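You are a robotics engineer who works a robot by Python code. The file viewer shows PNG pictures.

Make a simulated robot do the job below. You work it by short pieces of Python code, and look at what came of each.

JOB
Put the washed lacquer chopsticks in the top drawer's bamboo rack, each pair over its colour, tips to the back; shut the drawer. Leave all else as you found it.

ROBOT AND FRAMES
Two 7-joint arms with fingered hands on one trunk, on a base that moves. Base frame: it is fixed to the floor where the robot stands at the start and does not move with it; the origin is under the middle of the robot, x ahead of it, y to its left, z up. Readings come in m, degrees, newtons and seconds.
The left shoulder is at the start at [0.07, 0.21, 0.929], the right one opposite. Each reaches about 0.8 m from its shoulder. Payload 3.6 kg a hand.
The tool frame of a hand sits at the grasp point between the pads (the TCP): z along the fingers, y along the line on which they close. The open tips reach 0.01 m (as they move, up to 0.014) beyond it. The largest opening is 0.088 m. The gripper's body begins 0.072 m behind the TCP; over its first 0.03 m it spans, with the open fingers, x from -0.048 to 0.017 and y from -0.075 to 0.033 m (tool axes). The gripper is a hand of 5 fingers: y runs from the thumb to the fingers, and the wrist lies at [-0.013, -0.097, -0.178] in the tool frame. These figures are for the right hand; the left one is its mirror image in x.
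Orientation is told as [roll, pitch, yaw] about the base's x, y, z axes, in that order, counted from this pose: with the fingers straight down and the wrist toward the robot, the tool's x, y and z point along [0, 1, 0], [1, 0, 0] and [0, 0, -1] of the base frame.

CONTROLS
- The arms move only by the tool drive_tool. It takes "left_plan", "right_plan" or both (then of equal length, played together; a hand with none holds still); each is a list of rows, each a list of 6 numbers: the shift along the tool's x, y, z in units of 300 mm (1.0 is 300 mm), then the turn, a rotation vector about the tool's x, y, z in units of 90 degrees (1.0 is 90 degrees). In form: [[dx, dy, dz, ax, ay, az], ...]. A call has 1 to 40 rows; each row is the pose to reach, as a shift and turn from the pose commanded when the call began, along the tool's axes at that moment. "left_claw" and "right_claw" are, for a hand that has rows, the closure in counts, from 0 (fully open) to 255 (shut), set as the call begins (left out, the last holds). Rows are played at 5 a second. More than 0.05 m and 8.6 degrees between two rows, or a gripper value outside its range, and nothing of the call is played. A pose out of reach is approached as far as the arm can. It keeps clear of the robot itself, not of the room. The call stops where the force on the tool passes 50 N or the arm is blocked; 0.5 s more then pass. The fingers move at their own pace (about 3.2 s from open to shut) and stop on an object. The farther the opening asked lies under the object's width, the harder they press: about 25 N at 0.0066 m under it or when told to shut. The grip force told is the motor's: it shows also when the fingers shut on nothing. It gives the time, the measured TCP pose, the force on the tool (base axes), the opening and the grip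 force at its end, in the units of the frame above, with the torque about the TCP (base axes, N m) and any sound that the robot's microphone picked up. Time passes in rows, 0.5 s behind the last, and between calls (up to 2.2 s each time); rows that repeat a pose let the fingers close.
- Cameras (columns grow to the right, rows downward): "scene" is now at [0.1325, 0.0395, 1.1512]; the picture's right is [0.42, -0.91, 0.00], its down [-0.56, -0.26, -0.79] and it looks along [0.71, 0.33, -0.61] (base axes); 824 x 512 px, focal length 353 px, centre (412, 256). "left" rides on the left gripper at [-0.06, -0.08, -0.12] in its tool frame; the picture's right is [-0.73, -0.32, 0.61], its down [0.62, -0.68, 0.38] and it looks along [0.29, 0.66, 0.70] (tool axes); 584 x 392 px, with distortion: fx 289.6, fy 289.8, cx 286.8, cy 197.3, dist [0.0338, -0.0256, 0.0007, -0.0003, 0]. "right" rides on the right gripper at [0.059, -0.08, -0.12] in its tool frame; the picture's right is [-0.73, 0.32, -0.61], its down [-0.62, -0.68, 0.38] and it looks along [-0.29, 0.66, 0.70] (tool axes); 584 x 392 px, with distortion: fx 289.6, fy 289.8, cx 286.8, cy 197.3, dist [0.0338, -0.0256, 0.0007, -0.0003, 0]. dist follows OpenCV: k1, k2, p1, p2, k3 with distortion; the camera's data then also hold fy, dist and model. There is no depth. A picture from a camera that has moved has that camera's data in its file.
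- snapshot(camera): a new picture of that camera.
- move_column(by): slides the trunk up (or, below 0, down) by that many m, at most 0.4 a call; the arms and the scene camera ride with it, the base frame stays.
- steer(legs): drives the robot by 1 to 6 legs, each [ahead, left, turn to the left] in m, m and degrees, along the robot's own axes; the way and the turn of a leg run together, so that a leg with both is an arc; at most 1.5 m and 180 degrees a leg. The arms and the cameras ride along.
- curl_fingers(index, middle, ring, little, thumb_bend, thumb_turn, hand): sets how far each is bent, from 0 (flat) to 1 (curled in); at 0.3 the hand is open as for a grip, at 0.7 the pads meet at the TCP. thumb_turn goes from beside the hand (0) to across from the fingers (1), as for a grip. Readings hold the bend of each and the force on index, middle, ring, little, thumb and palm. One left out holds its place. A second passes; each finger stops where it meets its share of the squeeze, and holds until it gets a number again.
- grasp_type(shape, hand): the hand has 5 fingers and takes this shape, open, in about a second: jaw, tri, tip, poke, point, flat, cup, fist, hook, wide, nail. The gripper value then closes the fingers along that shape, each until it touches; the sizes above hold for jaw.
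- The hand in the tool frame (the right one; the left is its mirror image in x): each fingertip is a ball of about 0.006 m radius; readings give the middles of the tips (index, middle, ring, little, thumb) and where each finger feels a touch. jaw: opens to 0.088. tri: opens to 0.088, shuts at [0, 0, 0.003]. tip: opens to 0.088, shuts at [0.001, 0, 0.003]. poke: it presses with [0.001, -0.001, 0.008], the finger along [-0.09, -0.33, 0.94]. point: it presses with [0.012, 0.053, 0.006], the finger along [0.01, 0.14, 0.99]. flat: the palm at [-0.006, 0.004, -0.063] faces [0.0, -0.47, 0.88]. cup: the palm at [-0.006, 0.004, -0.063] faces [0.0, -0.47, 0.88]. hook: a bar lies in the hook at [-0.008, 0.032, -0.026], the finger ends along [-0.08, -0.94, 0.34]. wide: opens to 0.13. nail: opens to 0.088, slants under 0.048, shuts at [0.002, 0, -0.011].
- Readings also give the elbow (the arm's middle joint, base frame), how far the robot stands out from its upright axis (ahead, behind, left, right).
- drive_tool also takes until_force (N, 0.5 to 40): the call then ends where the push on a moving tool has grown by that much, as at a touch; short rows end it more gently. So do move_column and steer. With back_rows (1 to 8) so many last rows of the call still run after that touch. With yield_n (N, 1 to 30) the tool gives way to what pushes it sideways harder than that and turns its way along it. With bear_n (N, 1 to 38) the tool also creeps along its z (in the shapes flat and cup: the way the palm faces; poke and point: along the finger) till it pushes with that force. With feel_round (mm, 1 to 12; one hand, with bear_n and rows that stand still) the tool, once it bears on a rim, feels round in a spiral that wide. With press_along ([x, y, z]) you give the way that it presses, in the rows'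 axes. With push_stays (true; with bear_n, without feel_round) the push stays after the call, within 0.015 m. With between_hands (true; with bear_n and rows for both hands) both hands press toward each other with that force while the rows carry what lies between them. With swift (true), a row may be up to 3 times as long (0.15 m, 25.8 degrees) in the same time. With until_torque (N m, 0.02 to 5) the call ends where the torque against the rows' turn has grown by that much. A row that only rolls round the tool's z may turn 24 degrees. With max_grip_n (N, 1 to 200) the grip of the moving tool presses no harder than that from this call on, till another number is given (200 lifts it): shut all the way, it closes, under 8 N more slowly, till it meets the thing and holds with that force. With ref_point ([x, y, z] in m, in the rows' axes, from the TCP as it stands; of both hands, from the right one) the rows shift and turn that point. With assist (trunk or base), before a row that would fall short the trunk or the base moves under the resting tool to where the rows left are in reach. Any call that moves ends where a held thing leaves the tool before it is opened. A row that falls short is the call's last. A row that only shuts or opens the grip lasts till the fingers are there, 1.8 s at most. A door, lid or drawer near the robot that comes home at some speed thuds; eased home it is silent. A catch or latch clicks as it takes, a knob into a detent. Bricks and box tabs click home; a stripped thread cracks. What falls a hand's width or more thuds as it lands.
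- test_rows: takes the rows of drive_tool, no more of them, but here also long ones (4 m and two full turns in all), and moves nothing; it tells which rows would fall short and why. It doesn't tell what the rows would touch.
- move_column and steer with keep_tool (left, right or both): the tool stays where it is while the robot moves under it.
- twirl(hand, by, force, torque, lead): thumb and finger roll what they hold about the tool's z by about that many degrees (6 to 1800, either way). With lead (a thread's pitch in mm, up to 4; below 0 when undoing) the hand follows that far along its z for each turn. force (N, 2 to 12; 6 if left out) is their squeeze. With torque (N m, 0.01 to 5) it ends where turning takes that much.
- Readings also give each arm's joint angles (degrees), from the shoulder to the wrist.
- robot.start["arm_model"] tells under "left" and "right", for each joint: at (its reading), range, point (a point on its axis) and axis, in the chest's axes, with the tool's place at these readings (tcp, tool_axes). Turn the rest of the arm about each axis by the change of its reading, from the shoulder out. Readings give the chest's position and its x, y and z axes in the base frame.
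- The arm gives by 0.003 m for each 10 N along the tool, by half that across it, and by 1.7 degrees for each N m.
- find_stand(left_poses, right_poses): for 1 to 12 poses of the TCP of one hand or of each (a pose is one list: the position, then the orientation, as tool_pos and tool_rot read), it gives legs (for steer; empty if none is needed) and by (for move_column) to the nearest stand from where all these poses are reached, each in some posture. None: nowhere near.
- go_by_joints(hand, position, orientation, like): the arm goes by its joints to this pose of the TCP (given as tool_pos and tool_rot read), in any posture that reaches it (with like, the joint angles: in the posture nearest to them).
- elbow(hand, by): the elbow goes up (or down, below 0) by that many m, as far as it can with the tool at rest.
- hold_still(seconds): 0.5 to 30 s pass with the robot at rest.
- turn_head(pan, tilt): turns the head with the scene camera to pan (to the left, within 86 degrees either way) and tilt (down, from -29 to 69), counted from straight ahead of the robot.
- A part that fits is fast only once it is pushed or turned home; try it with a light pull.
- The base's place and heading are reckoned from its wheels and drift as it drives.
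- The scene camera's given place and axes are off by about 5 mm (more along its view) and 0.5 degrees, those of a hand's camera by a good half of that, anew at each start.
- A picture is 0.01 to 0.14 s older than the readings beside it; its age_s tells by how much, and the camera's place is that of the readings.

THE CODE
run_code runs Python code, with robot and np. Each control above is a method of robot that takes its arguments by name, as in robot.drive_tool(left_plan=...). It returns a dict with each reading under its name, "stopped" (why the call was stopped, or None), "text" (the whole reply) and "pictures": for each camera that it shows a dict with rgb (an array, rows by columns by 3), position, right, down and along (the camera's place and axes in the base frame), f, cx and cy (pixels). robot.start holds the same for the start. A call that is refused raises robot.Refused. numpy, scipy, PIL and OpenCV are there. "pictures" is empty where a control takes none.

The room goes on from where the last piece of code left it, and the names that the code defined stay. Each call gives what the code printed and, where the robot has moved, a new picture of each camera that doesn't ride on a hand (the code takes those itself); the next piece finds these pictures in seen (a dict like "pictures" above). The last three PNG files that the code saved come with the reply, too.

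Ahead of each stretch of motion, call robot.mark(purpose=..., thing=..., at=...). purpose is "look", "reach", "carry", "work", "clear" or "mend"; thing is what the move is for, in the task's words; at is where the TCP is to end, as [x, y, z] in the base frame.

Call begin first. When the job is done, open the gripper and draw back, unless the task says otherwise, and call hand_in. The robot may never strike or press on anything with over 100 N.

Request:
begin()

```text
The code runs in /workdir/runs/start0.
clock: 0.0
left_tool_pos: [0.2883, 0.437, 0.8102]
left_tool_rot: [-0.1, 0.1, 0.0]
left_force: [1.0, -1.1, -0.2]
left_wrist_torque: [0.02, 0.02, -0.01]
left_finger_gap: 0.0877
left_grip_force: 0.1
left_shape: jaw
left_bend: [0.3, 0.3, 0.3, 0.3, 0.3, 0.97]
left_finger forces: [0.0, 0.1, 0.1, 0.0, 0.0, 0.1]
left_fingertips: [[-0.005, 0.0486, 0.0016], [0.0088, 0.0496, 0.0027], [0.0227, 0.05, 0.0002], [0.0358, 0.0479, -0.0163], [0.0, -0.0497, 0.001]]
left_joint angles: [69.9, 132.4, -66.9, 137.0, 99.5, -48.9, 9.0]
left_elbow: [-0.1024, 0.4561, 1.0061]
right_tool_pos: [0.4712, 0.0473, 0.7751]
right_tool_rot: [-0.1, 0.1, 0.0]
right_force: [-0.8, -0.4, 0.1]
right_wrist_torque: [-0.01, 0.01, 0.01]
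right_finger_gap: 0.0876
right_grip_force: 0.0
right_shape: jaw
right_bend: [0.3, 0.3, 0.3, 0.3, 0.3, 0.97]
right_finger forces: [0.0, 0.0, 0.0, 0.0, 0.1, 0.0]
right_fingertips: [[0.0043, 0.0489, 0.0018], [-0.0093, 0.0503, 0.0035], [-0.0231, 0.0504, -0.0004], [-0.0355, 0.0481, -0.0159], [0.0, -0.05, 0.0008]]
right_joint angles: [113.1, 11.7, -108.0, 110.3, -110.6, 76.0, -76.6]
right_elbow: [0.3526, -0.2421, 1.0411]
trunk travel left (down, up): [-0.465, 0.475]
robot x, y, heading: [0.0012, -0.0054, -0.3]
stands out: [0.535, 0.267, 0.527, 0.307]
chest position: [0.0003, 0.0006, 0.9287]
chest axes: [[1.0, 0.0, -0.0015], [0.0, 1.0, -0.0015], [0.0015, 0.0015, 1.0]]
head pan, tilt: [25.0, 37.8]
at 0 s; pictures: scene
```

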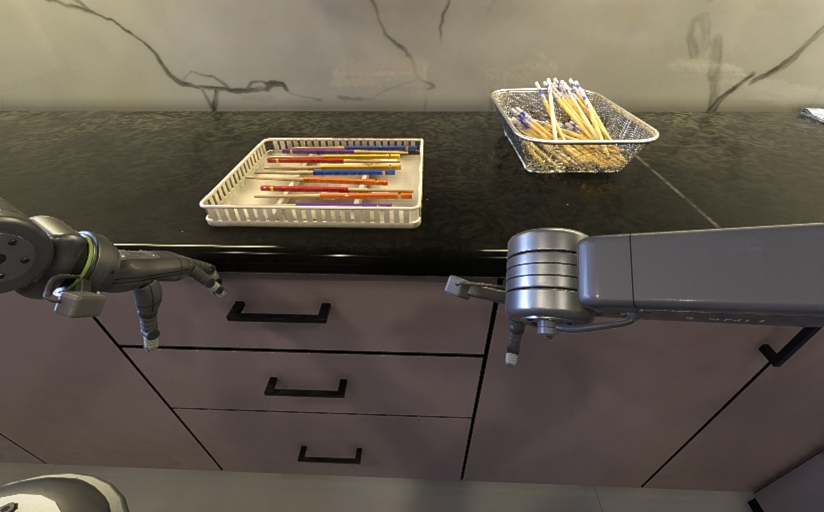

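```python
from PIL import Image
import cv2, json
st=robot.start
print({k:v for k,v in st.items() if k not in('pictures','text')})
P=st['pictures']['scene']
print({k:v for k,v in P.items() if k!='rgb'})
def crop(P,x0,y0,x1,y1,s,name):
    im=Image.fromarray(P['rgb'][y0:y1,x0:x1]).resize(((x1-x0)*s,(y1-y0)*s),Image.BICUBIC); im.save(name)
crop(P,190,120,440,240,6,'a.png')
for c in('left','right'):
    r=robot.snapshot(camera=c)
    Image.fromarray(r['pictures'][c]['rgb']).save(c+'.png')
```

```text
{'stopped': None, 'clock': 0.0, 'left_tool_pos': [0.2883, 0.437, 0.8102], 'left_tool_rot': [-0.1, 0.1, 0.0], 'left_force': [1.0, -1.1, -0.2], 'left_wrist_torque': [0.02, 0.02, -0.01], 'left_finger_gap': 0.0877, 'left_grip_force': 0.1, 'left_shape': 'jaw', 'left_bend': [0.3, 0.3, 0.3, 0.3, 0.3, 0.97], 'left_finger forces': [0.0, 0.1, 0.1, 0.0, 0.0, 0.1], 'left_fingertips': [[-0.005, 0.0486, 0.0016], [0.0088, 0.0496, 0.0027], [0.0227, 0.05, 0.0002], [0.0358, 0.0479, -0.0163], [0.0, -0.0497, 0.001]], 'left_joint angles': [69.9, 132.4, -66.9, 137.0, 99.5, -48.9, 9.0], 'left_elbow': [-0.1024, 0.4561, 1.0061], 'right_tool_pos': [0.4712, 0.0473, 0.7751], 'right_tool_rot': [-0.1, 0.1, 0.0], 'right_force': [-0.8, -0.4, 0.1], 'right_wrist_torque': [-0.01, 0.01, 0.01], 'right_finger_gap': 0.0876, 'right_grip_force': 0.0, 'right_shape': 'jaw', 'right_bend': [0.3, 0.3, 0.3, 0.3, 0.3, 0.97], 'right_finger forces': [0.0, 0.0, 0.0, 0.0, 0.1, 0.0], 'right_fingertips': [[0.0043, 0.0489, 0.0018], [-0.0093, 0.0503, 0.0035], [-0.0231, 0.0504, -0.0004], [-0.0355, 0.0481, -0.0159], [0.0, -0.05, 0.0008]], 'right_joint angles': [113.1, 11.7, -108.0, 110.3, -110.6, 76.0, -76.6], 'right_elbow': [0.3526, -0.2421, 1.0411], 'trunk travel left (down, up)': [-0.465, 0.475], 'robot x, y, heading': [0.0012, -0.0054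, -0.3], 'stands out': [0.535, 0.267, 0.527, 0.307], 'chest position': [0.0003, 0.0006, 0.9287], 'chest axes': [[1.0, 0.0, -0.0015], [0.0, 1.0, -0.0015], [0.0015, 0.0015, 1.0]], 'head pan, tilt': [25.0, 37.8], 'arm_model': {'left': {'at': [69.93, 132.42, -66.93, 137.03, 99.49, -48.87, 8.95], 'range': [[-66.0, 170.0], [-23.0, 147.0], [-147.0, 147.0], [2.0, 144.0], [-164.0, 164.0], [-81.0, 81.0], [-172.0, 172.0]], 'point': [[0.0686, 0.1409, 0.0005], [0.0686, 0.2089, 0.0006], [0.0103, 0.2768, 0.0219], [-0.1034, 0.4533, 0.0756], [-0.0072, 0.4703, 0.076], [0.1889, 0.4471, 0.061], [0.2221, 0.4472, 0.0171]], 'axis': [[0.0, -1.0, -0.0015], [0.3418, -0.0014, 0.9398], [0.6339, -0.7379, -0.2316], [-0.0425, 0.2658, -0.9631], [-0.9902, 0.117, 0.076], [-0.1241, -0.9876, -0.096], [-0.6033, -0.0017, 0.7975]], 'slides': [False, False, False, False, False, False, False], 'tcp': [0.2861, 0.4349, -0.1167], 'tool_axes': [[0.0, 1.0, 0.0021], [1.0, 0.0, 0.0019], [0.0019, 0.0021, -1.0]]}, 'right': {'at': [113.08, 11.72, -107.97, 110.34, -110.6, 75.97, -76.61], 'range': [[-66.0, 170.0], [-23.0, 147.0], [-147.0, 147.0], [2.0, 144.0], [-164.0, 164.0], [-81.0, 81.0], [-172.0, 172.0]], 'point': [[0.0686, -0.1438, 0.0], [0.0686, -0.2117, -0.0001], [0.1515, -0.2304, 0.0353], [0.3535, -0.2471, 0.112], [0.378, -0.1552, 0.0899], [0.3716, 0.0318, 0.0251], [0.4048, 0.0319, -0.0187]], 'axis': [[0.0, -1.0, -0.0015], [0.3934, 0.0014, -0.9194], [0.9002, -0.2036, 0.3849], [-0.3166, 0.3007, 0.8996], [-0.0326, 0.9444, -0.3271], [-0.776, -0.2302, -0.5872], [0.6032, 0.0013, -0.7976]], 'slides': [False, False, False, False, False, False, False], 'tcp': [0.4688, 0.0448, -0.1525], 'tool_axes': [[0.0003, 1.0, 0.0019], [1.0, -0.0003, 0.0017], [0.0017, 0.0019, -1.0]]}}}
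{'position': array([0.1325, 0.0395, 1.1512]), 'right': array([ 4.229e-01, -9.062e-01,  8.000e-04]), 'down': array([-0.5567, -0.2605, -0.7888]), 'along': array([ 0.715 ,  0.3332, -0.6146]), 'f': 353.1, 'cx': 412.0, 'cy': 256.0, 'age_s': 0.032}
at 0 s; pictures: a.png, left.png, right.png
```

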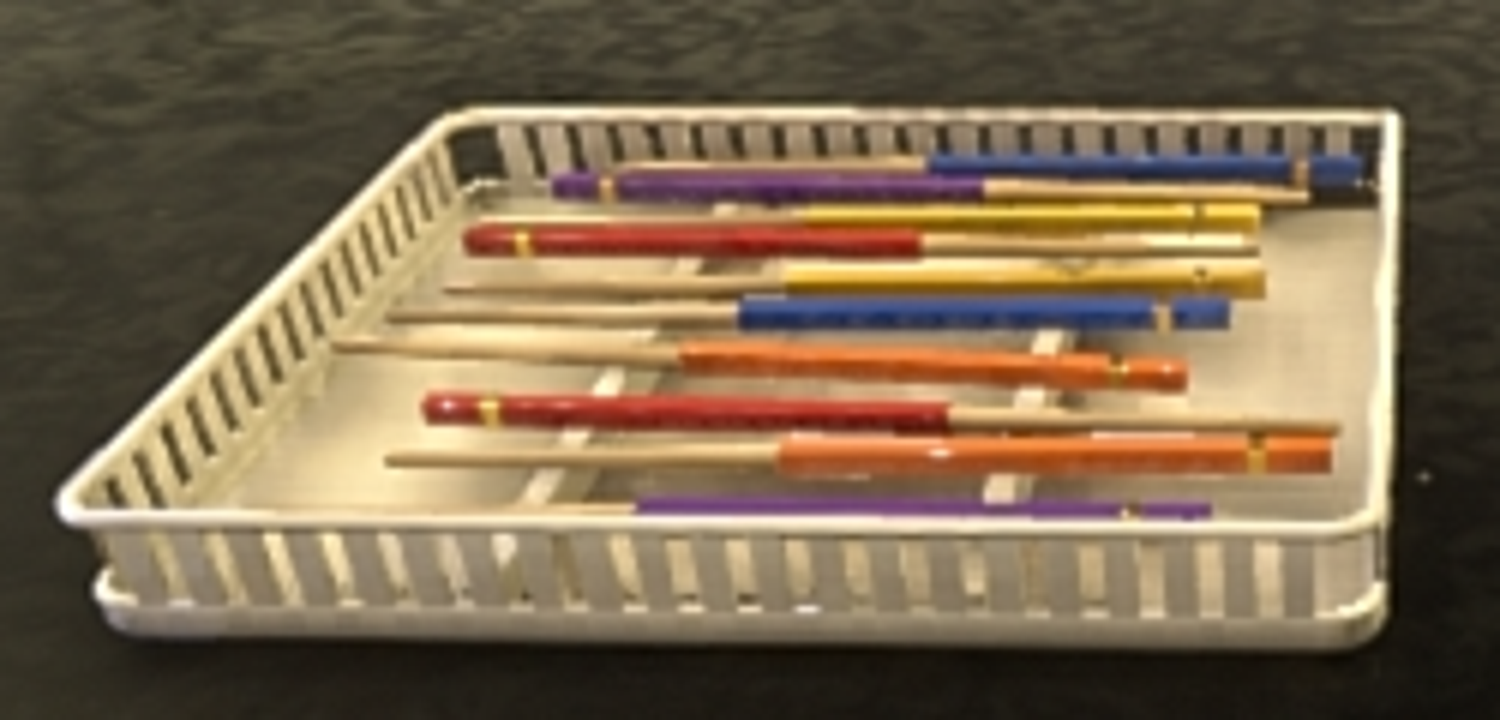

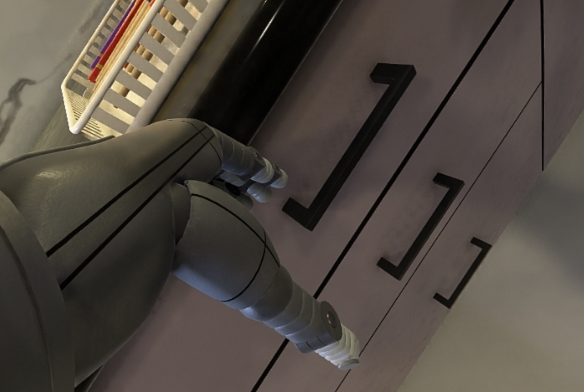

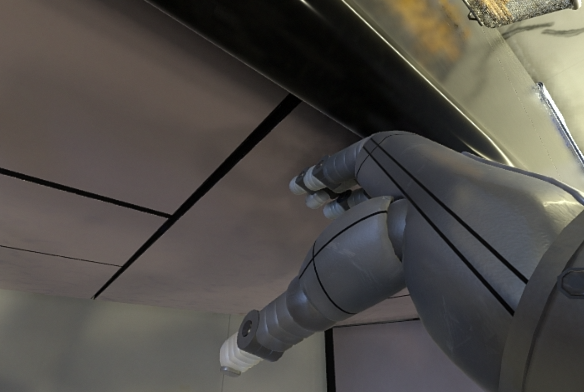

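```python
from scipy.spatial.transform import Rotation as Rot
np.set_printoptions(precision=4,suppress=True,linewidth=160)
PS0=st['pictures']['scene']
PL0=robot.snapshot(camera='left')['pictures']['left']
PR0=robot.snapshot(camera='right')['pictures']['right']
print({k:v for k,v in PL0.items() if k!='rgb'})
def ray(P,u,v):
    if 'dist' in P:
        K=np.array([[P['f'],0,P['cx']],[0,P.get('fy',P['f']),P['cy']],[0,0,1.]])
        x,y=cv2.undistortPoints(np.array([[[u,v]]],float),K,np.array(P['dist'],float))[0,0]
    else:
        x=(u-P['cx'])/P['f'];y=(v-P['cy'])/P['f']
    d=np.array(P['right'])*x+np.array(P['down'])*y+np.array(P['along'])
    return np.array(P['position']),d/np.linalg.norm(d)
def proj(P,X):
    X=np.atleast_2d(X)-np.array(P['position'])
    c=np.stack([X@P['right'],X@P['down'],X@P['along']],1)
    if 'dist' in P:
        K=np.array([[P['f'],0,P['cx']],[0,P.get('fy',P['f']),P['cy']],[0,0,1.]])
        return cv2.projectPoints(c,np.zeros(3),np.zeros(3),K,np.array(P['dist'],float))[0][:,0]
    return np.stack([P['cx']+P['f']*c[:,0]/c[:,2],P['cy']+P['f']*c[:,1]/c[:,2]],1)
def tri(*obs):
    A=np.zeros((3,3));b=np.zeros(3);R=[]
    for P,u,v in obs:
        o,d=ray(P,u,v);M=np.eye(3)-np.outer(d,d);A+=M;b+=M@o;R.append((o,M))
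    X=np.linalg.solve(A,b)
    return X,[round(float(np.linalg.norm(M@(X-o))),4) for o,M in R]
def onz(P,u,v,z):
    o,d=ray(P,u,v);return o+d*(z-o[2])/d[2]
def gcrop(P,x0,y0,x1,y1,s,name,step=10,gain=1.0,pts=None):
    a=np.clip(P['rgb'][y0:y1,x0:x1].astype(float)*gain,0,255).astype(np.uint8)
    im=cv2.resize(a,None,fx=s,fy=s,interpolation=cv2.INTER_CUBIC)
    for x in range((x0+step-1)//step*step,x1,step):
        X=int((x-x0+.5)*s);cv2.line(im,(X,0),(X,8),(0,255,0),1);cv2.putText(im,str(x),(X-12,20),0,.38,(0,255,0),1)
    for y in range((y0+step-1)//step*step,y1,step):
        Y=int((y-y0+.5)*s);cv2.line(im,(0,Y),(8,Y),(0,255,0),1);cv2.putText(im,str(y),(10,Y+4),0,.38,(0,255,0),1)
    if pts is not None:
        for u,v in pts:
            cv2.drawMarker(im,(int((u-x0+.5)*s),int((v-y0+.5)*s)),(0,255,255),cv2.MARKER_CROSS,9,1)
    Image.fromarray(im).save(name)
gcrop(PS0,210,280,380,480,6,'a.png',gain=2)
gcrop(PL0,270,40,510,320,4,'b.png',gain=2,step=20)
```

```text
{'position': array([0.2094, 0.3795, 0.9307]), 'right': array([-0.323 , -0.7255, -0.6077]), 'down': array([-0.6814,  0.6239, -0.3827]), 'along': array([ 0.6567,  0.2905, -0.6959]), 'f': 289.6, 'cx': 286.8, 'cy': 197.3, 'fy': 289.8, 'dist': array([ 0.0338, -0.0256,  0.0007, -0.0003,  0.    ]), 'model': 'radial', 'age_s': 0.03}
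at 0 s; pictures: a.png, b.png
```

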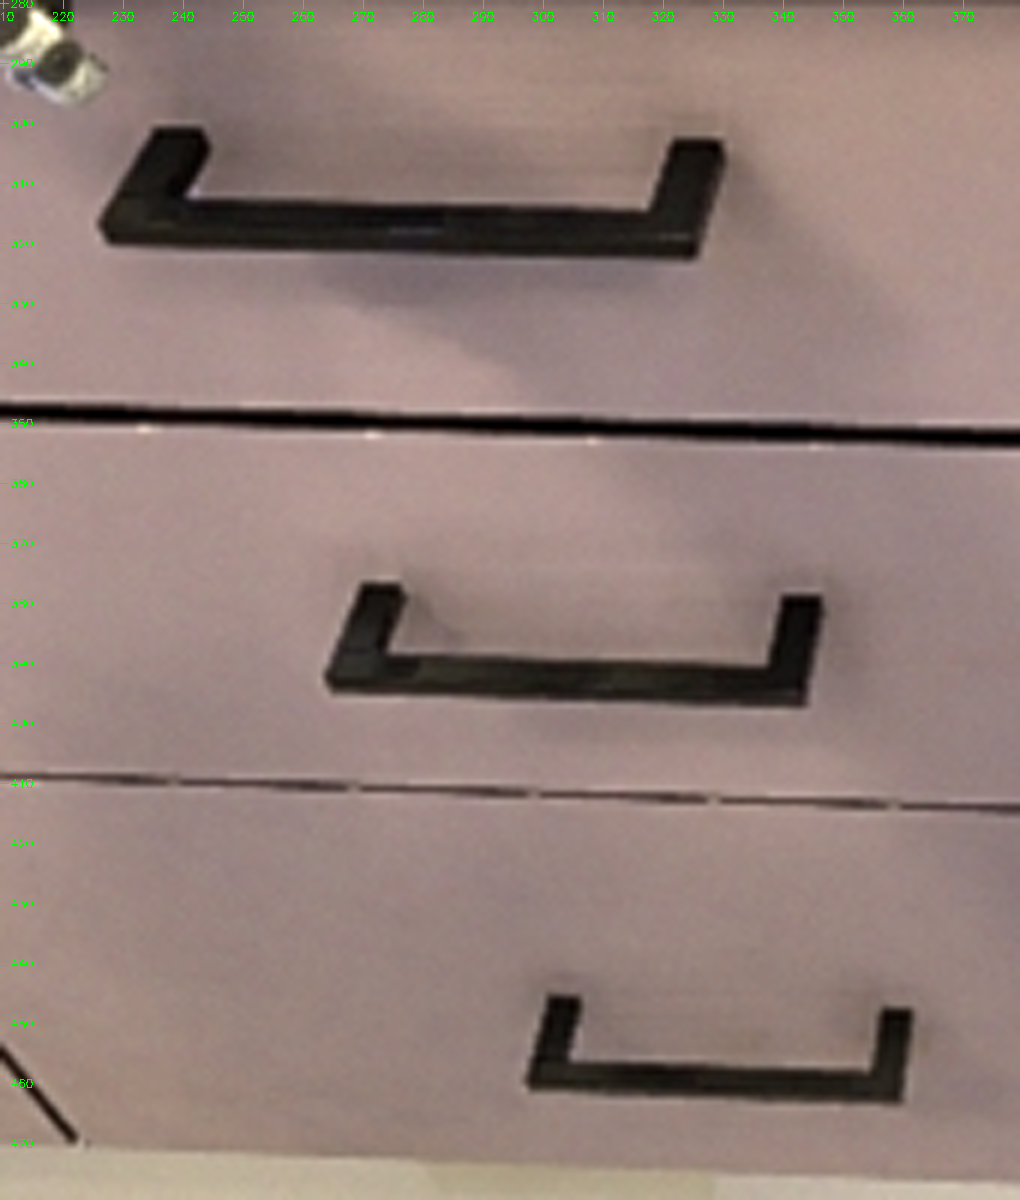

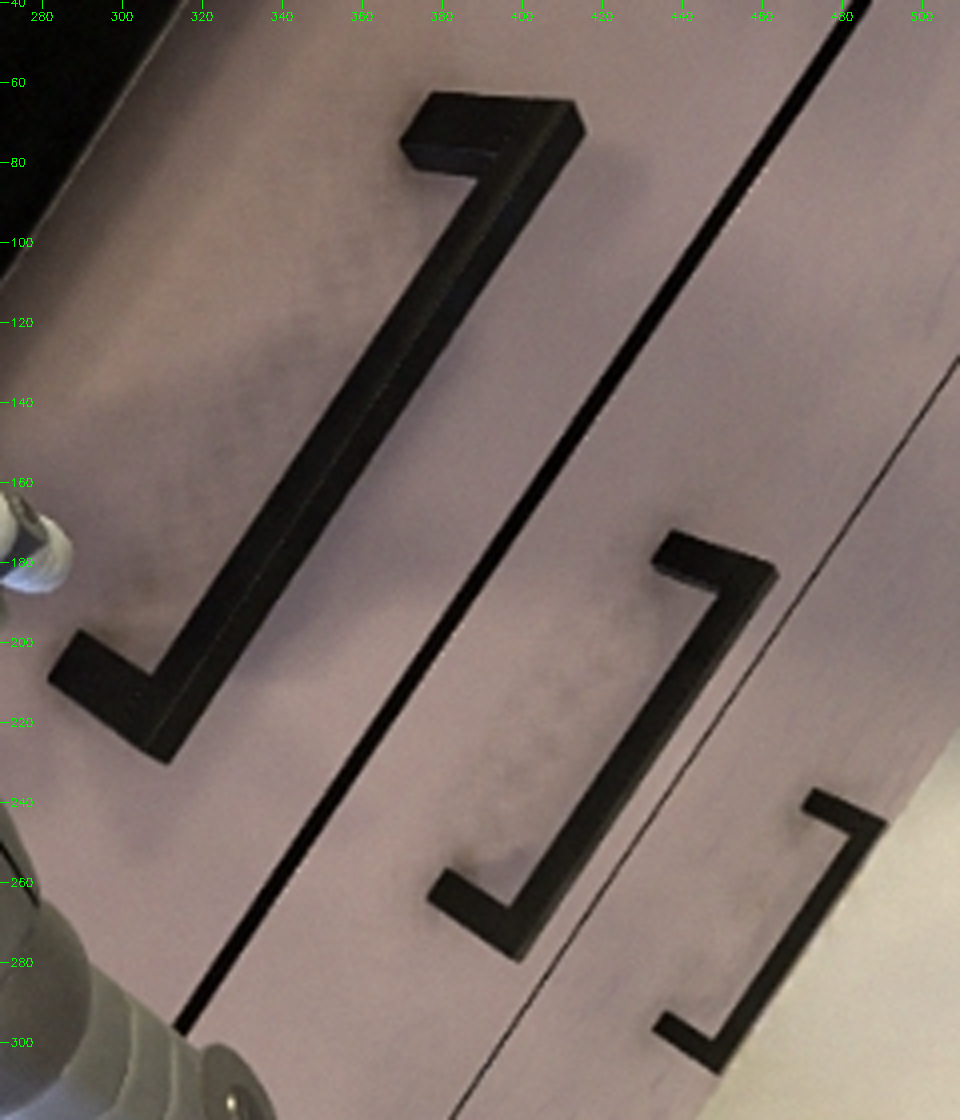

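```python
def a(x,y): return (PS0,210+x/6-.5,280+y/6-.5)
def b(x,y): return (PL0,270+x/4-.5,40+y/4-.5)
pts={'top L base':(a(153,127),b(48,678)),'top R base':(a(724,141),b(433,92)),'top L front bot':(a(108,243),b(168,765)),'top R front bot':(a(697,259),b(586,131)),
'top L front top':(a(99,222),b(143,750)),'top R front top':(a(695,238),b(572,101)),
'mid L base':(a(362,583),b(427,897)),'mid R base':(a(822,596),b(672,529)),'mid L fb':(a(330,692),b(519,963)),'mid R fb':(a(807,706),b(778,575)),
'low L base':(a(548,995),b(652,1028)),'low R base':(a(912,1009),b(814,787)),}
for k,v in pts.items(): print(k,tri(*v))
gcrop(PL0,50,0,350,170,4,'b.png',gain=1.3,step=20)
gcrop(PR0,60,0,400,320,3,'c.png',gain=2,step=20)
gcrop(PS0,90,190,530,490,3,'a.png',gain=2,step=20)
```

```text
top L base (array([0.377 , 0.4663, 0.7464]), [0.0004, 0.0004])
top R base (array([0.434 , 0.3223, 0.7495]), [0.0013, 0.0013])
top L front bot (array([0.3461, 0.4538, 0.7365]), [0.0014, 0.0014])
top R front bot (array([0.4019, 0.3093, 0.7418]), [0.0018, 0.0018])
top L front top (array([0.3468, 0.4541, 0.7443]), [0.0009, 0.0009])
top R front top (array([0.4027, 0.309 , 0.7495]), [0.0015, 0.0015])
mid L base (array([0.3785, 0.4665, 0.53  ]), [0.0028, 0.0028])
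mid R base (array([0.4359, 0.3231, 0.5349]), [0.0032, 0.0032])
mid L fb (array([0.3462, 0.4535, 0.5218]), [0.0035, 0.0035])
mid R fb (array([0.4045, 0.3098, 0.5261]), [0.0038, 0.0038])
low L base (array([0.38  , 0.4667, 0.2255]), [0.0051, 0.0051])
low R base (array([0.4388, 0.324 , 0.2272]), [0.0055, 0.0055])
at 0 s; pictures: b.png, c.png, a.png
```

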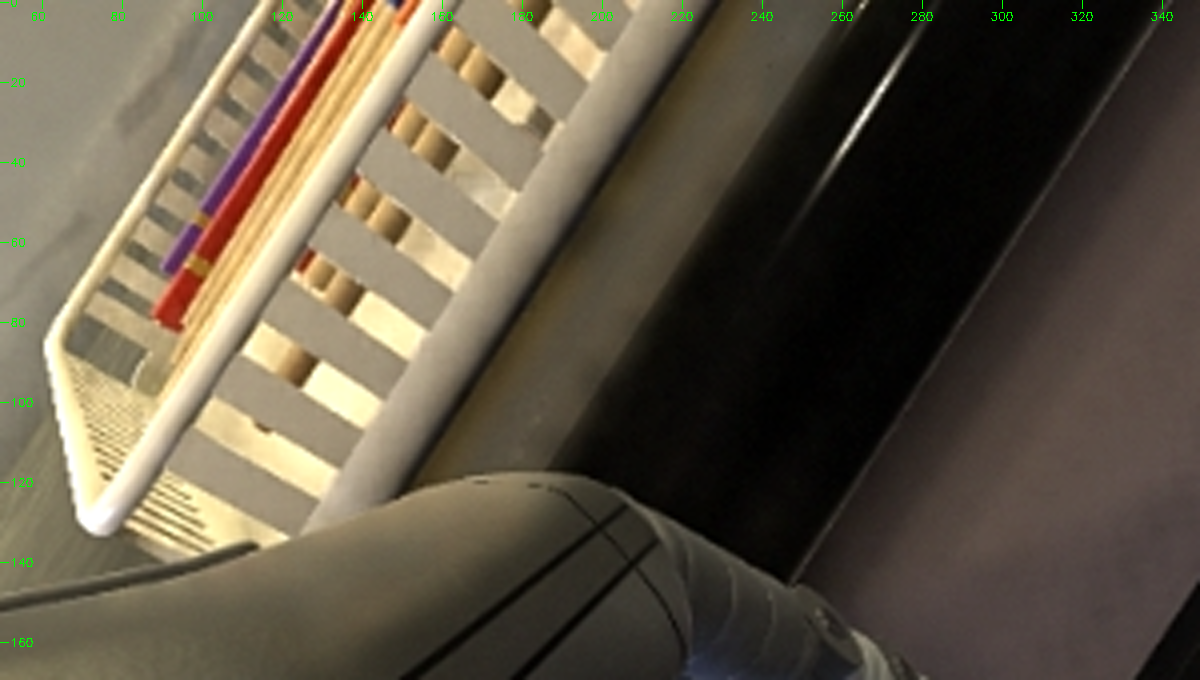

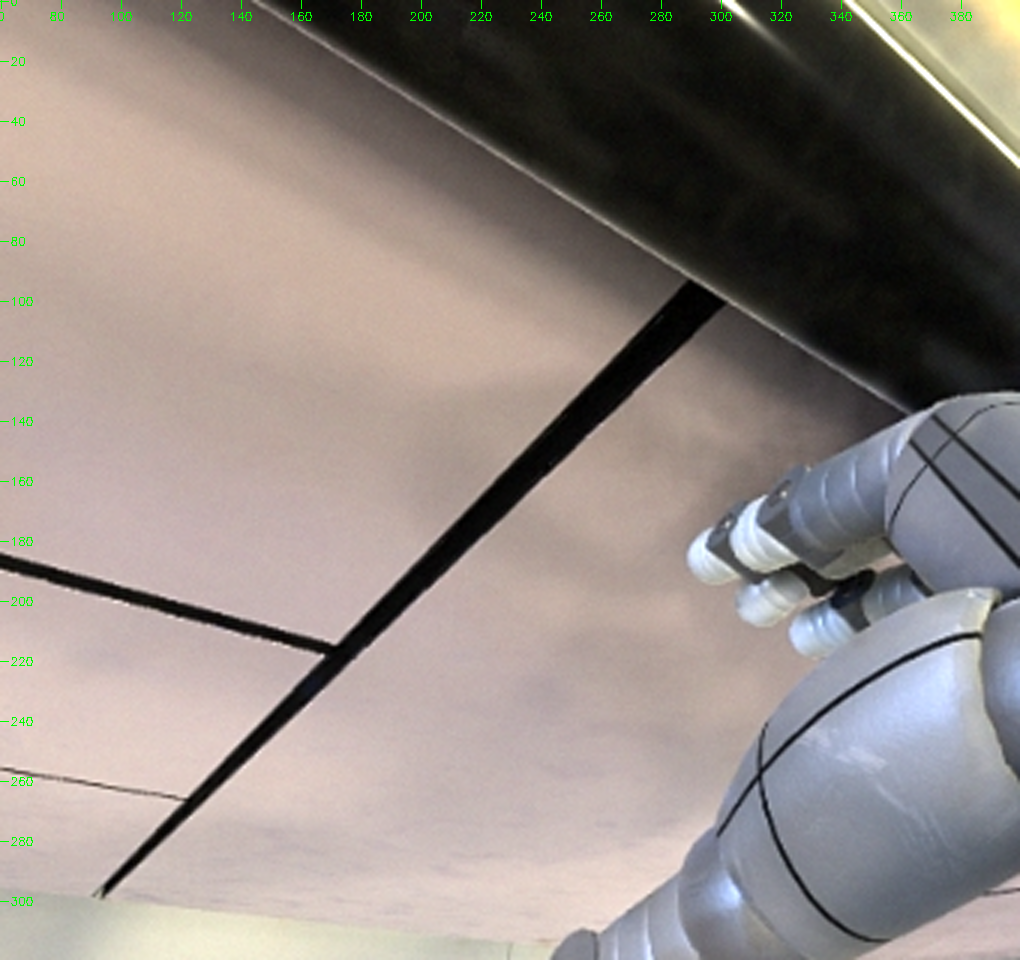

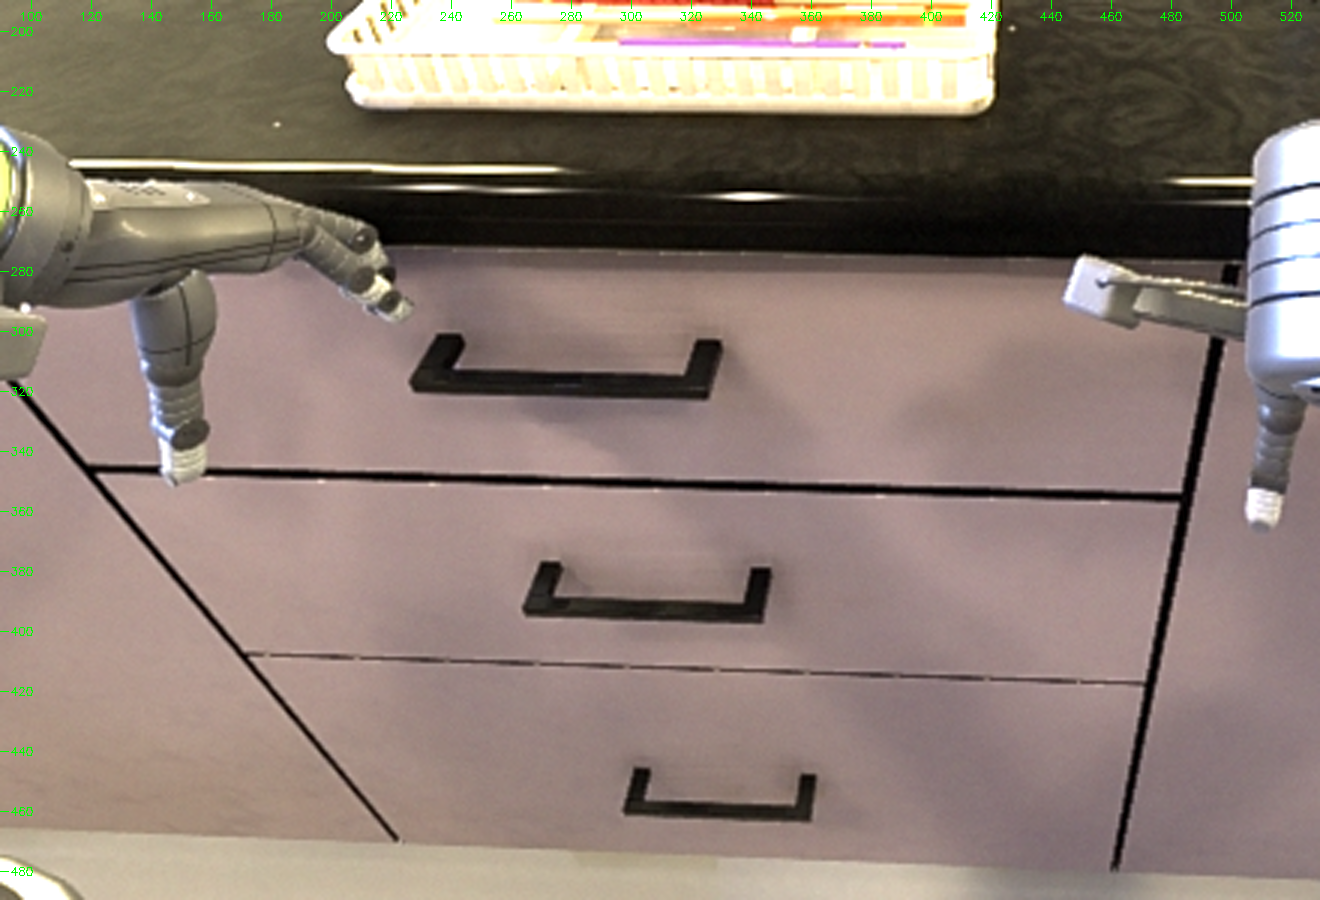

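```python
def a(x,y): return (PS0,90+x/3-.5,190+y/3-.5)
def b(x,y): return (PL0,50+x/4-.5,y/4-.5)
def c(x,y): return (PR0,60+x/3-.5,y/3-.5)
def t(x,y): return (PS0,190+x/6-.5,120+y/6-.5)
pts={'j1':(a(1186,497),c(343,652)),'j2':(a(1150,685),c(193,802)),'j3':(a(1114,870),c(102,897)),
'trayFL':(t(68,508),b(98,522)),'trayBL':(t(455,120),b(55,345)),'red end':(t(466,240),b(160,318)),'purple end':(t(554,185),b(167,270))}
X={k:tri(*v) for k,v in pts.items()}
for k in X: print(k,X[k])
d=X['j1'][0]-np.array([0.377,0.4663,0.7464]);print(np.degrees(np.arctan2(d[0],-d[1])))
# direction from horizontal lines
for p,q in [(a(95,467),a(1186,497)),(a(248,654),a(1150,685)),(a(397,841),a(1114,870))]:
    A=onz(*p,0.6);B=onz(*q,0.6);d=B-A;print(np.degrees(np.arctan2(d[0],-d[1])))
th=np.radians(21.3);N=np.array([np.cos(th),np.sin(th),0]);Lf=np.array([-np.sin(th),np.cos(th),0])
def K(X): return np.array([X@N,X@Lf,X[2]])
for k in X: print(k,K(X[k][0]))
for p in ([0.377,0.4663,0.7464],[0.434,0.3223,0.7495],[0.3468,0.4541,0.7443],[0.4027,0.309,0.7495]): print(K(np.array(p)))
def onN(P,u,v,n):
    o,d=ray(P,u,v);return o+d*(n-o@N)/(d@N)
print(K(onN(*a(95,467),0.521)),K(onN(*a(1186,497),0.521)),K(onN(*a(700,250),0.521)))
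for p in (t(68,508),t(1380,520),t(1392,115),t(455,120)): print(K(onz(*p,X['trayFL'][0][2])))
```

```text
j1 (array([0.5207, 0.0881, 0.6443]), [0.0051, 0.0051])
j2 (array([0.5196, 0.0866, 0.4382]), [0.0053, 0.0053])
j3 (array([0.5229, 0.0837, 0.1152]), [0.0044, 0.0044])
trayFL (array([0.4098, 0.5071, 0.8976]), [0.0018, 0.0018])
trayBL (array([0.6495, 0.6087, 0.8978]), [0.0004, 0.0004])
red end (array([0.593 , 0.5551, 0.8864]), [0.0004, 0.0004])
purple end (array([0.6404, 0.5615, 0.8864]), [0.0005, 0.0005])
20.80623189821247
23.157715399723227
23.015233119046723
22.946145766081305
j1 [ 0.5171 -0.1071  0.6443]
j2 [ 0.5156 -0.1081  0.4382]
j3 [ 0.5175 -0.1119  0.1152]
trayFL [0.5661 0.3236 0.8976]
trayBL [0.8263 0.3312 0.8978]
red end [0.7542 0.3018 0.8864]
purple end [0.8006 0.2905 0.8864]
[0.5206 0.2975 0.7464]
[0.5214 0.1426 0.7495]
[0.4881 0.2971 0.7443]
[0.4874 0.1416 0.7495]
[0.521  0.5595 0.6121] [ 0.521  -0.1129  0.6414] [0.521  0.1441 0.8141]
[0.5637 0.3206 0.8976]
[0.5789 0.0064 0.8976]
[0.8522 0.0155 0.8976]
[0.8262 0.3309 0.8976]
at 0 s; pictures: none, as the robot has not moved
```

```python
from scipy.optimize import least_squares
from scipy.spatial.transform import Slerp
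R0=np.array([[0,1,0],[1,0,0],[0,0,-1.]]).T
def Rof(rpy): return Rot.from_euler('xyz',rpy,degrees=True).as_matrix()@R0
def rpy(R): return Rot.from_matrix(R@R0.T).as_euler('xyz',degrees=True)
AM=st['arm_model']
def fk(h,q,full=False):
    m=AM[h];R=np.eye(3);t=np.zeros(3);pts=[]
    for i in range(7):
        p=np.array(m['point'][i]);ax=np.array(m['axis'][i]);ax=ax/np.linalg.norm(ax)
        pts.append(R@p+t)
        Ri=Rot.from_rotvec(ax*np.radians(q[i]-m['at'][i])).as_matrix()
        t=R@(p-Ri@p)+t;R=R@Ri
    out=(R@np.array(m['tcp'])+t,R@np.array(m['tool_axes']).T)
    return out+(np.array(pts),) if full else out
def row(p0,Rm0,p,R):
    return list(Rm0.T@(np.array(p)-p0)/0.3)+list(Rot.from_matrix(Rm0.T@R).as_rotvec()/(np.pi/2))
print(onz(PS0,60,490,0.2),onz(PS0,125,505,0.15),onz(PS0,70,476,0.15))
p0=np.array(st['left_tool_pos']);Rm0=Rof(st['left_tool_rot'])
for z in (0.9,0.75,0.6,0.45):
    rows=[row(p0,Rm0,[x,0.0,z],Rof([0,0,-90])) for x in (0.32,0.28,0.24,0.2,0.16,0.12,0.08,0.04,0)]
    r=robot.test_rows(left_plan=rows)
    print(z,r['text'])
print(r.keys())
```

```text
[0.0694 0.9287 0.2   ] [0.1143 0.7968 0.15  ] [0.095 0.988 0.15 ]
0.9 left hand would fall short: row 1, 2, 3, 4, 5, 6, 7, 8, 9 (row 1: joint 4 at its end (1 is at the shoulder); short by 0.364 m and 72.0 degrees; no clear posture reaches the last pose from here; it does with the base 0.0 m ahead and -0.1 to the left and the trunk moved by -0.15; with assist the robot looks for a place from which the rows are in reach)
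left fingertips at the last pose, as now bent (base frame): [[-0.006, -0.05, 0.898], [0.008, -0.051, 0.897], [0.022, -0.051, 0.9], [0.035, -0.049, 0.916], [-0.001, 0.049, 0.899]]
0.75 left hand would fall short: row 1, 2, 3, 4, 5, 6, 7, 8, 9 (row 1: joint 4 at its end (1 is at the shoulder); short by 0.374 m and 76.0 degrees; no clear posture reaches the last pose from here; it does with the base 0.0 m ahead and -0.1 to the left and the trunk moved by -0.3; with assist the robot looks for a place from which the rows are in reach)
left fingertips at the last pose, as now bent (base frame): [[-0.006, -0.049, 0.748], [0.008, -0.05, 0.747], [0.022, -0.05, 0.75], [0.035, -0.048, 0.766], [-0.001, 0.05, 0.749]]
0.6 left hand would fall short: row 1, 2, 3, 4, 5, 6, 7, 8, 9 (row 1: joint 4 at its end (1 is at the shoulder); short by 0.421 m and 78.0 degrees; no clear posture reaches the last pose from here; it does with the base -0.071 m ahead and 0.071 to the left and the trunk moved by 0.15; with assist the robot looks for a place from which the rows are in reach)
left fingertips at the last pose, as now bent (base frame): [[-0.005, -0.049, 0.598], [0.009, -0.05, 0.597], [0.023, -0.05, 0.6], [0.036, -0.048, 0.616], [0.0, 0.05, 0.599]]
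0.45 left hand would fall short: row 1, 2, 3, 4, 5, 6, 7, 8, 9 (row 1: joint 4 at its end (1 is at the shoulder); short by 0.496 m and 78.0 degrees; no clear posture reaches the last pose from here; it does with the base -0.071 m ahead and 0.071 to the left; it does with the tool turned by [-11.0, 11.0, 0.0] degrees about the base axes; with assist the robot looks for a place from which the rows are in reach)
left fingertips at the last pose, as now bent (base frame): [[-0.005, -0.049, 0.448], [0.009, -0.05, 0.447], [0.023, -0.05, 0.45], [0.036, -0.048, 0.466], [0.0, 0.05, 0.449]]
dict_keys(['stopped', 'text', 'left hand would fall short', 'left fingertips at the last pose, as now bent (base frame)', 'pictures'])
at 0 s; pictures: scene
```

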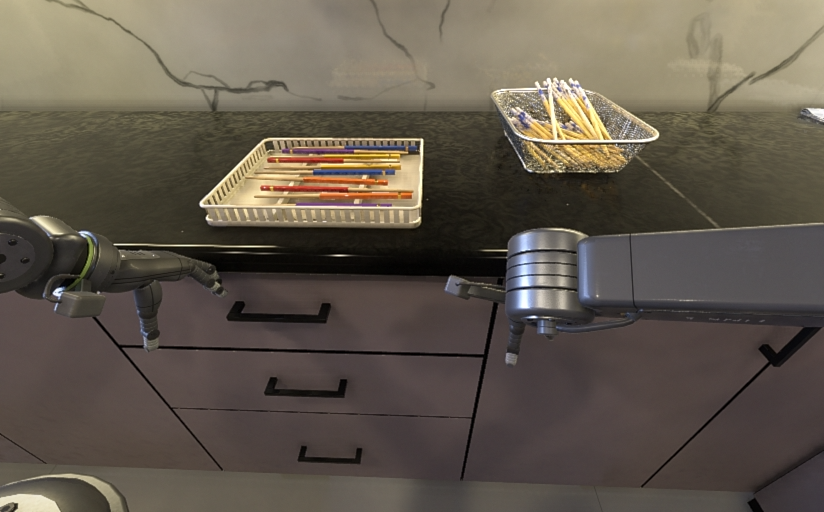

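```python
def rodr(ax,a):
    Kx=np.array([[0,-ax[2],ax[1]],[ax[2],0,-ax[0]],[-ax[1],ax[0],0]]);return np.eye(3)+np.sin(a)*Kx+(1-np.cos(a))*Kx@Kx
MM={h:dict(p=np.array(AM[h]['point']),ax=np.array(AM[h]['axis'])/np.linalg.norm(AM[h]['axis'],axis=1)[:,None],at=np.array(AM[h]['at']),tcp=np.array(AM[h]['tcp']),T=np.array(AM[h]['tool_axes']).T,rg=np.array(AM[h]['range'])) for h in AM}
def fkj(h,q):
    m=MM[h];R=np.eye(3);t=np.zeros(3);pts=[];axs=[]
    for i in range(7):
        p=m['p'][i];pts.append(R@p+t);axs.append(R@m['ax'][i])
        Ri=rodr(m['ax'][i],np.radians(q[i]-m['at'][i]));t=R@(p-Ri@p)+t;R=R@Ri
    P=R@m['tcp']+t;pts=np.array(pts);axs=np.array(axs)
    J=np.vstack([np.cross(axs,P-pts).T,axs.T])
    return P,R@m['T'],J,pts
def ik(h,p,R,q0,it=80,cen=0.05):
    q=np.array(q0,float);rg=MM[h]['rg'];mid=rg.mean(1);half=(rg[:,1]-rg[:,0])/2
    for k in range(it):
        P,Rc,J,pts=fkj(h,q)
        e=np.r_[p-P,0.3*Rot.from_matrix(R@Rc.T).as_rotvec()];J[3:]*=0.3
        n=np.linalg.norm(e)
        if n>0.05:e*=0.05/n
        Jp=J.T@np.linalg.inv(J@J.T+1e-4*np.eye(6))
        g=-((q-mid)/half)**5*cen*(k<it-6)
        q=np.clip(q+np.degrees(Jp@e+(np.eye(7)-Jp@J)@g),rg[:,0],rg[:,1])
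    P,Rc,J,pts=fkj(h,q)
    return q,np.linalg.norm(p-P),np.degrees(np.linalg.norm(Rot.from_matrix(R@Rc.T).as_rotvec())),np.minimum(q-rg[:,0],rg[:,1]-q).min(),pts
for h in('left','right'): print(fkj(h,[0,0,0,90,0,0,0])[3],rpy(fkj(h,[0,0,0,90,0,0,0])[1]))
for zc in (1.15,1.25,1.35):
  for nb in (0.0,0.06,0.12):
    out=[]
    for nm,p,o in [('far',[0.81,0.14,0.886],[0,0,0]),('farup',[0.81,0.14,0.94],[0,0,0]),('near',[0.59,0.14,0.886],[0,0,0]),('put',[0.36,0.22,0.72],[0,0,-90]),('putup',[0.36,0.22,0.93],[0,0,-90]),('put+',[0.36,0.22,0.72],[0,0,90]),('hook',[0.51,0.22,0.71],[0,-60,0]),('hook2',[0.2,0.22,0.71],[0,-60,0])]:
        q,e,ea,mg,pts=ik('left',np.array(p)-[nb,0.12,zc],Rof(o),[20,30,0,90,0,0,0],it=120,cen=0.3)
        out.append(f"{nm}:{e*1000:.0f}mm m{mg:.0f}")
    print(zc,nb,out)
```

```text
[[ 0.0686  0.1409  0.0005]
 [ 0.0686  0.2089  0.0006]
 [ 0.0687  0.209  -0.0914]
 [ 0.0981  0.2093 -0.3061]
 [ 0.1914  0.2093 -0.3351]
 [ 0.3894  0.2093 -0.3348]
 [ 0.4444  0.2093 -0.3347]] [  0.1427 -53.082   -0.1128]
[[ 0.0686 -0.1438  0.    ]
 [ 0.0686 -0.2117 -0.0001]
 [ 0.0687 -0.2115 -0.0922]
 [ 0.098  -0.2112 -0.3069]
 [ 0.1913 -0.2111 -0.3358]
 [ 0.3893 -0.2111 -0.3354]
 [ 0.4443 -0.2111 -0.3354]] [  0.1574 -53.0803  -0.1282]
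1.15 0.0 ['far:1219mm m0', 'farup:1073mm m0', 'near:0mm m15', 'put:0mm m34', 'putup:0mm m14', 'put+:92mm m0', 'hook:0mm m33', 'hook2:0mm m14']
1.15 0.06 ['far:79mm m0', 'farup:17mm m18', 'near:74mm m0', 'put:0mm m24', 'putup:0mm m2', 'put+:65mm m0', 'hook:0mm m35', 'hook2:0mm m7']
1.15 0.12 ['far:0mm m21', 'farup:0mm m19', 'near:53mm m0', 'put:0mm m16', 'putup:92mm m0', 'put+:39mm m0', 'hook:0mm m32', 'hook2:1mm m0']
1.25 0.0 ['far:1280mm m0', 'farup:1149mm m0', 'near:0mm m15', 'put:0mm m13', 'putup:0mm m21', 'put+:331mm m0', 'hook:0mm m20', 'hook2:0mm m5']
1.25 0.06 ['far:1227mm m0', 'farup:36mm m9', 'near:5mm m0', 'put:0mm m42', 'putup:0mm m9', 'put+:388mm m0', 'hook:0mm m22', 'hook2:9mm m0']
1.25 0.12 ['far:0mm m23', 'farup:0mm m23', 'near:4mm m0', 'put:0mm m36', 'putup:11mm m0', 'put+:19mm m0', 'hook:0mm m20', 'hook2:49mm m0']
1.35 0.0 ['far:246mm m0', 'farup:742mm m0', 'near:0mm m24', 'put:0mm m50', 'putup:0mm m34', 'put+:371mm m0', 'hook:347mm m0', 'hook2:76mm m3']
1.35 0.06 ['far:1062mm m0', 'farup:1304mm m0', 'near:0mm m15', 'put:0mm m31', 'putup:0mm m23', 'put+:407mm m0', 'hook:142mm m11', 'hook2:23mm m0']
1.35 0.12 ['far:79mm m6', 'farup:0mm m13', 'near:0mm m12', 'put:0mm m27', 'putup:0mm m14', 'put+:0mm m2', 'hook:1338mm m0', 'hook2:169mm m0']
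at 0 s; pictures: none, as the robot has not moved
```

```python
def ik(h,p,R,q0,w=0.004,wq=0.0):
    rg=MM[h]['rg'];mid=rg.mean(1);half=(rg[:,1]-rg[:,0])/2;q0=np.clip(np.array(q0,float),rg[:,0]+.5,rg[:,1]-.5)
    def f(q):
        P,Rc,J,pts=fkj(h,q)
        return np.r_[P-p,0.3*Rot.from_matrix(Rc@R.T).as_rotvec(),w*((q-mid)/half)**3,wq*np.radians(q-q0)]
    def jac(q):
        P,Rc,J,pts=fkj(h,q);J=J*np.pi/180;J[3:]*=0.3
        return np.vstack([J,np.diag(w*3*((q-mid)/half)**2/half),np.eye(7)*wq*np.pi/180])
    q=least_squares(f,q0,jac,bounds=(rg[:,0],rg[:,1]),max_nfev=60).x
    P,Rc,J,pts=fkj(h,q)
    return q,np.linalg.norm(p-P),np.degrees(np.linalg.norm(Rot.from_matrix(R@Rc.T).as_rotvec())),np.minimum(q-rg[:,0],rg[:,1]-q).min(),pts
for zc in (1.2,1.25,1.3,1.35):
  for nb in (0.0,0.06,0.10,0.14):
    out=[]
    for nm,p,o in [('far',[0.81,0.14,0.886],[0,0,0]),('near',[0.59,0.14,0.886],[0,0,0]),('nearup',[0.59,0.14,0.94],[0,0,0]),('put',[0.36,0.22,0.72],[0,0,-90]),('putup',[0.36,0.22,0.93],[0,0,-90]),('put+',[0.36,0.22,0.72],[0,0,90]),('hook',[0.51,0.22,0.71],[0,-60,0]),('hook2',[0.2,0.22,0.71],[0,-60,0])]:
        q,e,ea,mg,pts=ik('left',np.array(p)-[nb,0.15,zc],Rof(o),[20,30,0,90,0,0,0])
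        out.append(f"{nm}:{e*1000:.0f}mm m{mg:.0f}")
    print(zc,nb,out)
```

```text
1.2 0.0 ['far:73mm m9', 'near:0mm m19', 'nearup:0mm m19', 'put:0mm m38', 'putup:0mm m17', 'put+:43mm m0', 'hook:0mm m27', 'hook2:0mm m12']
1.2 0.06 ['far:27mm m10', 'near:7mm m0', 'nearup:29mm m0', 'put:0mm m34', 'putup:0mm m5', 'put+:36mm m0', 'hook:0mm m28', 'hook2:0mm m4']
1.2 0.1 ['far:0mm m14', 'near:11mm m0', 'nearup:32mm m0', 'put:0mm m28', 'putup:9mm m0', 'put+:31mm m0', 'hook:0mm m27', 'hook2:0mm m0']
1.2 0.14 ['far:0mm m24', 'near:12mm m0', 'nearup:33mm m0', 'put:0mm m23', 'putup:34mm m0', 'put+:24mm m0', 'hook:0mm m25', 'hook2:11mm m0']
1.25 0.0 ['far:85mm m9', 'near:0mm m19', 'nearup:0mm m19', 'put:0mm m40', 'putup:0mm m21', 'put+:30mm m0', 'hook:1mm m16', 'hook2:0mm m4']
1.25 0.06 ['far:39mm m9', 'near:0mm m0', 'nearup:9mm m0', 'put:0mm m41', 'putup:0mm m10', 'put+:25mm m0', 'hook:0mm m19', 'hook2:4mm m0']
1.25 0.1 ['far:9mm m9', 'near:0mm m0', 'nearup:13mm m0', 'put:0mm m39', 'putup:0mm m3', 'put+:20mm m0', 'hook:0mm m19', 'hook2:14mm m0']
1.25 0.14 ['far:0mm m23', 'near:0mm m0', 'nearup:14mm m0', 'put:0mm m34', 'putup:15mm m0', 'put+:15mm m0', 'hook:0mm m18', 'hook2:24mm m0']
1.3 0.0 ['far:100mm m9', 'near:0mm m21', 'nearup:0mm m19', 'put:0mm m41', 'putup:0mm m27', 'put+:14mm m0', 'hook:32mm m9', 'hook2:12mm m0']
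1.3 0.06 ['far:54mm m9', 'near:0mm m6', 'nearup:0mm m0', 'put:0mm m44', 'putup:0mm m16', 'put+:12mm m0', 'hook:17mm m8', 'hook2:22mm m0']
1.3 0.1 ['far:24mm m9', 'near:0mm m5', 'nearup:0mm m0', 'put:0mm m45', 'putup:0mm m9', 'put+:8mm m0', 'hook:10mm m4', 'hook2:30mm m0']
1.3 0.14 ['far:0mm m16', 'near:0mm m5', 'nearup:0mm m0', 'put:0mm m46', 'putup:0mm m3', 'put+:4mm m0', 'hook:4mm m1', 'hook2:39mm m0']
1.35 0.0 ['far:119mm m9', 'near:0mm m26', 'nearup:0mm m21', 'put:0mm m41', 'putup:0mm m34', 'put+:0mm m2', 'hook:66mm m9', 'hook2:36mm m0']
1.35 0.06 ['far:72mm m9', 'near:0mm m14', 'nearup:0mm m6', 'put:0mm m46', 'putup:0mm m23', 'put+:0mm m1', 'hook:51mm m9', 'hook2:43mm m0']
1.35 0.1 ['far:42mm m9', 'near:0mm m11', 'nearup:0mm m4', 'put:0mm m48', 'putup:0mm m17', 'put+:0mm m1', 'hook:44mm m7', 'hook2:50mm m0']
1.35 0.14 ['far:13mm m9', 'near:0mm m11', 'nearup:0mm m5', 'put:0mm m51', 'putup:0mm m12', 'put+:0mm m2', 'hook:38mm m3', 'hook2:58mm m0']
at 0 s; pictures: none, as the robot has not moved
```

```python
def show(r,hs=('left','right'),more=()):
    print('t',r['clock'],'stopped',r['stopped'],'base',r['robot x, y, heading'],'chest',r['chest position'])
    for h in hs:
        print(h,'K',K(np.array(r[h+'_tool_pos'])),'rot',r[h+'_tool_rot'],'F',r[h+'_force'],'gap',r[h+'_finger_gap'],'grip',r[h+'_grip_force'],'ff',r[h+'_finger forces'],'q',r[h+'_joint angles'])
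    for k in r:
        if k not in st and k not in('text','pictures'): print('  ',k,r[k])
    for k in more: print(k,r[k])
robot.mark(purpose='reach',thing='top drawer handle',at=[0.02,0.49,0.81])
r=robot.steer(legs=[[-0.10,0.0,21.6]]);show(r)
if r['stopped'] is None:
    r=robot.move_column(by=0.2,keep_tool='left');show(r)
    r=robot.turn_head(pan=15,tilt=45);show(r)
```

```text
t 1.9 stopped None base [-0.0961, -0.0188, 21.6] chest [-0.0964, -0.0171, 0.9288]
left K [0.1886 0.4563 0.811 ] rot [-0.1, 0.1, 21.7] F [0.2, 0.0, -0.2] gap 0.0877 grip 0.0 ff [0.0, 0.1, 0.1, 0.1, 0.0, 0.0] q [69.9, 132.4, -66.9, 137.0, 99.6, -48.9, 8.9]
right K [0.3731 0.0679 0.776 ] rot [-0.2, 0.0, 21.6] F [0.7, 0.6, 0.2] gap 0.0876 grip 0.1 ff [0.0, 0.0, 0.0, 0.0, 0.0, 0.1] q [113.1, 11.7, -107.9, 110.3, -110.5, 76.0, -76.6]
t 5.8 stopped None base [-0.0961, -0.0187, 21.6] chest [-0.0952, -0.0163, 1.1288]
left K [0.1893 0.4555 0.8107] rot [-0.1, 0.1, 21.6] F [0.5, 0.6, -0.2] gap 0.0877 grip 0.2 ff [0.0, 0.0, 0.0, 0.0, 0.0, 0.1] q [75.8, 118.4, -113.2, 131.0, 46.0, -25.2, 35.5]
right K [0.3733 0.068  0.9746] rot [-0.2, 0.0, 21.6] F [0.5, -1.0, -0.2] gap 0.0876 grip 0.0 ff [0.1, 0.0, 0.0, 0.1, 0.0, 0.0] q [113.2, 11.7, -107.9, 110.4, -110.4, 76.1, -76.7]
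t 6.9 stopped None base [-0.0961, -0.0187, 21.6] chest [-0.0951, -0.0163, 1.1288]
left K [0.1892 0.4555 0.8108] rot [-0.1, 0.1, 21.7] F [-0.2, -0.1, -0.3] gap 0.0877 grip 0.0 ff [0.0, 0.0, 0.0, 0.0, 0.0, 0.0] q [75.7, 118.4, -113.1, 131.0, 46.1, -25.2, 35.5]
right K [0.3732 0.0678 0.9747] rot [-0.2, 0.0, 21.6] F [0.0, 0.2, -1.0] gap 0.0876 grip 0.0 ff [0.0, 0.0, 0.0, 0.1, 0.0, 0.0] q [113.2, 11.8, -107.9, 110.5, -110.4, 76.1, -76.7]
at 7 s; pictures: scene
```

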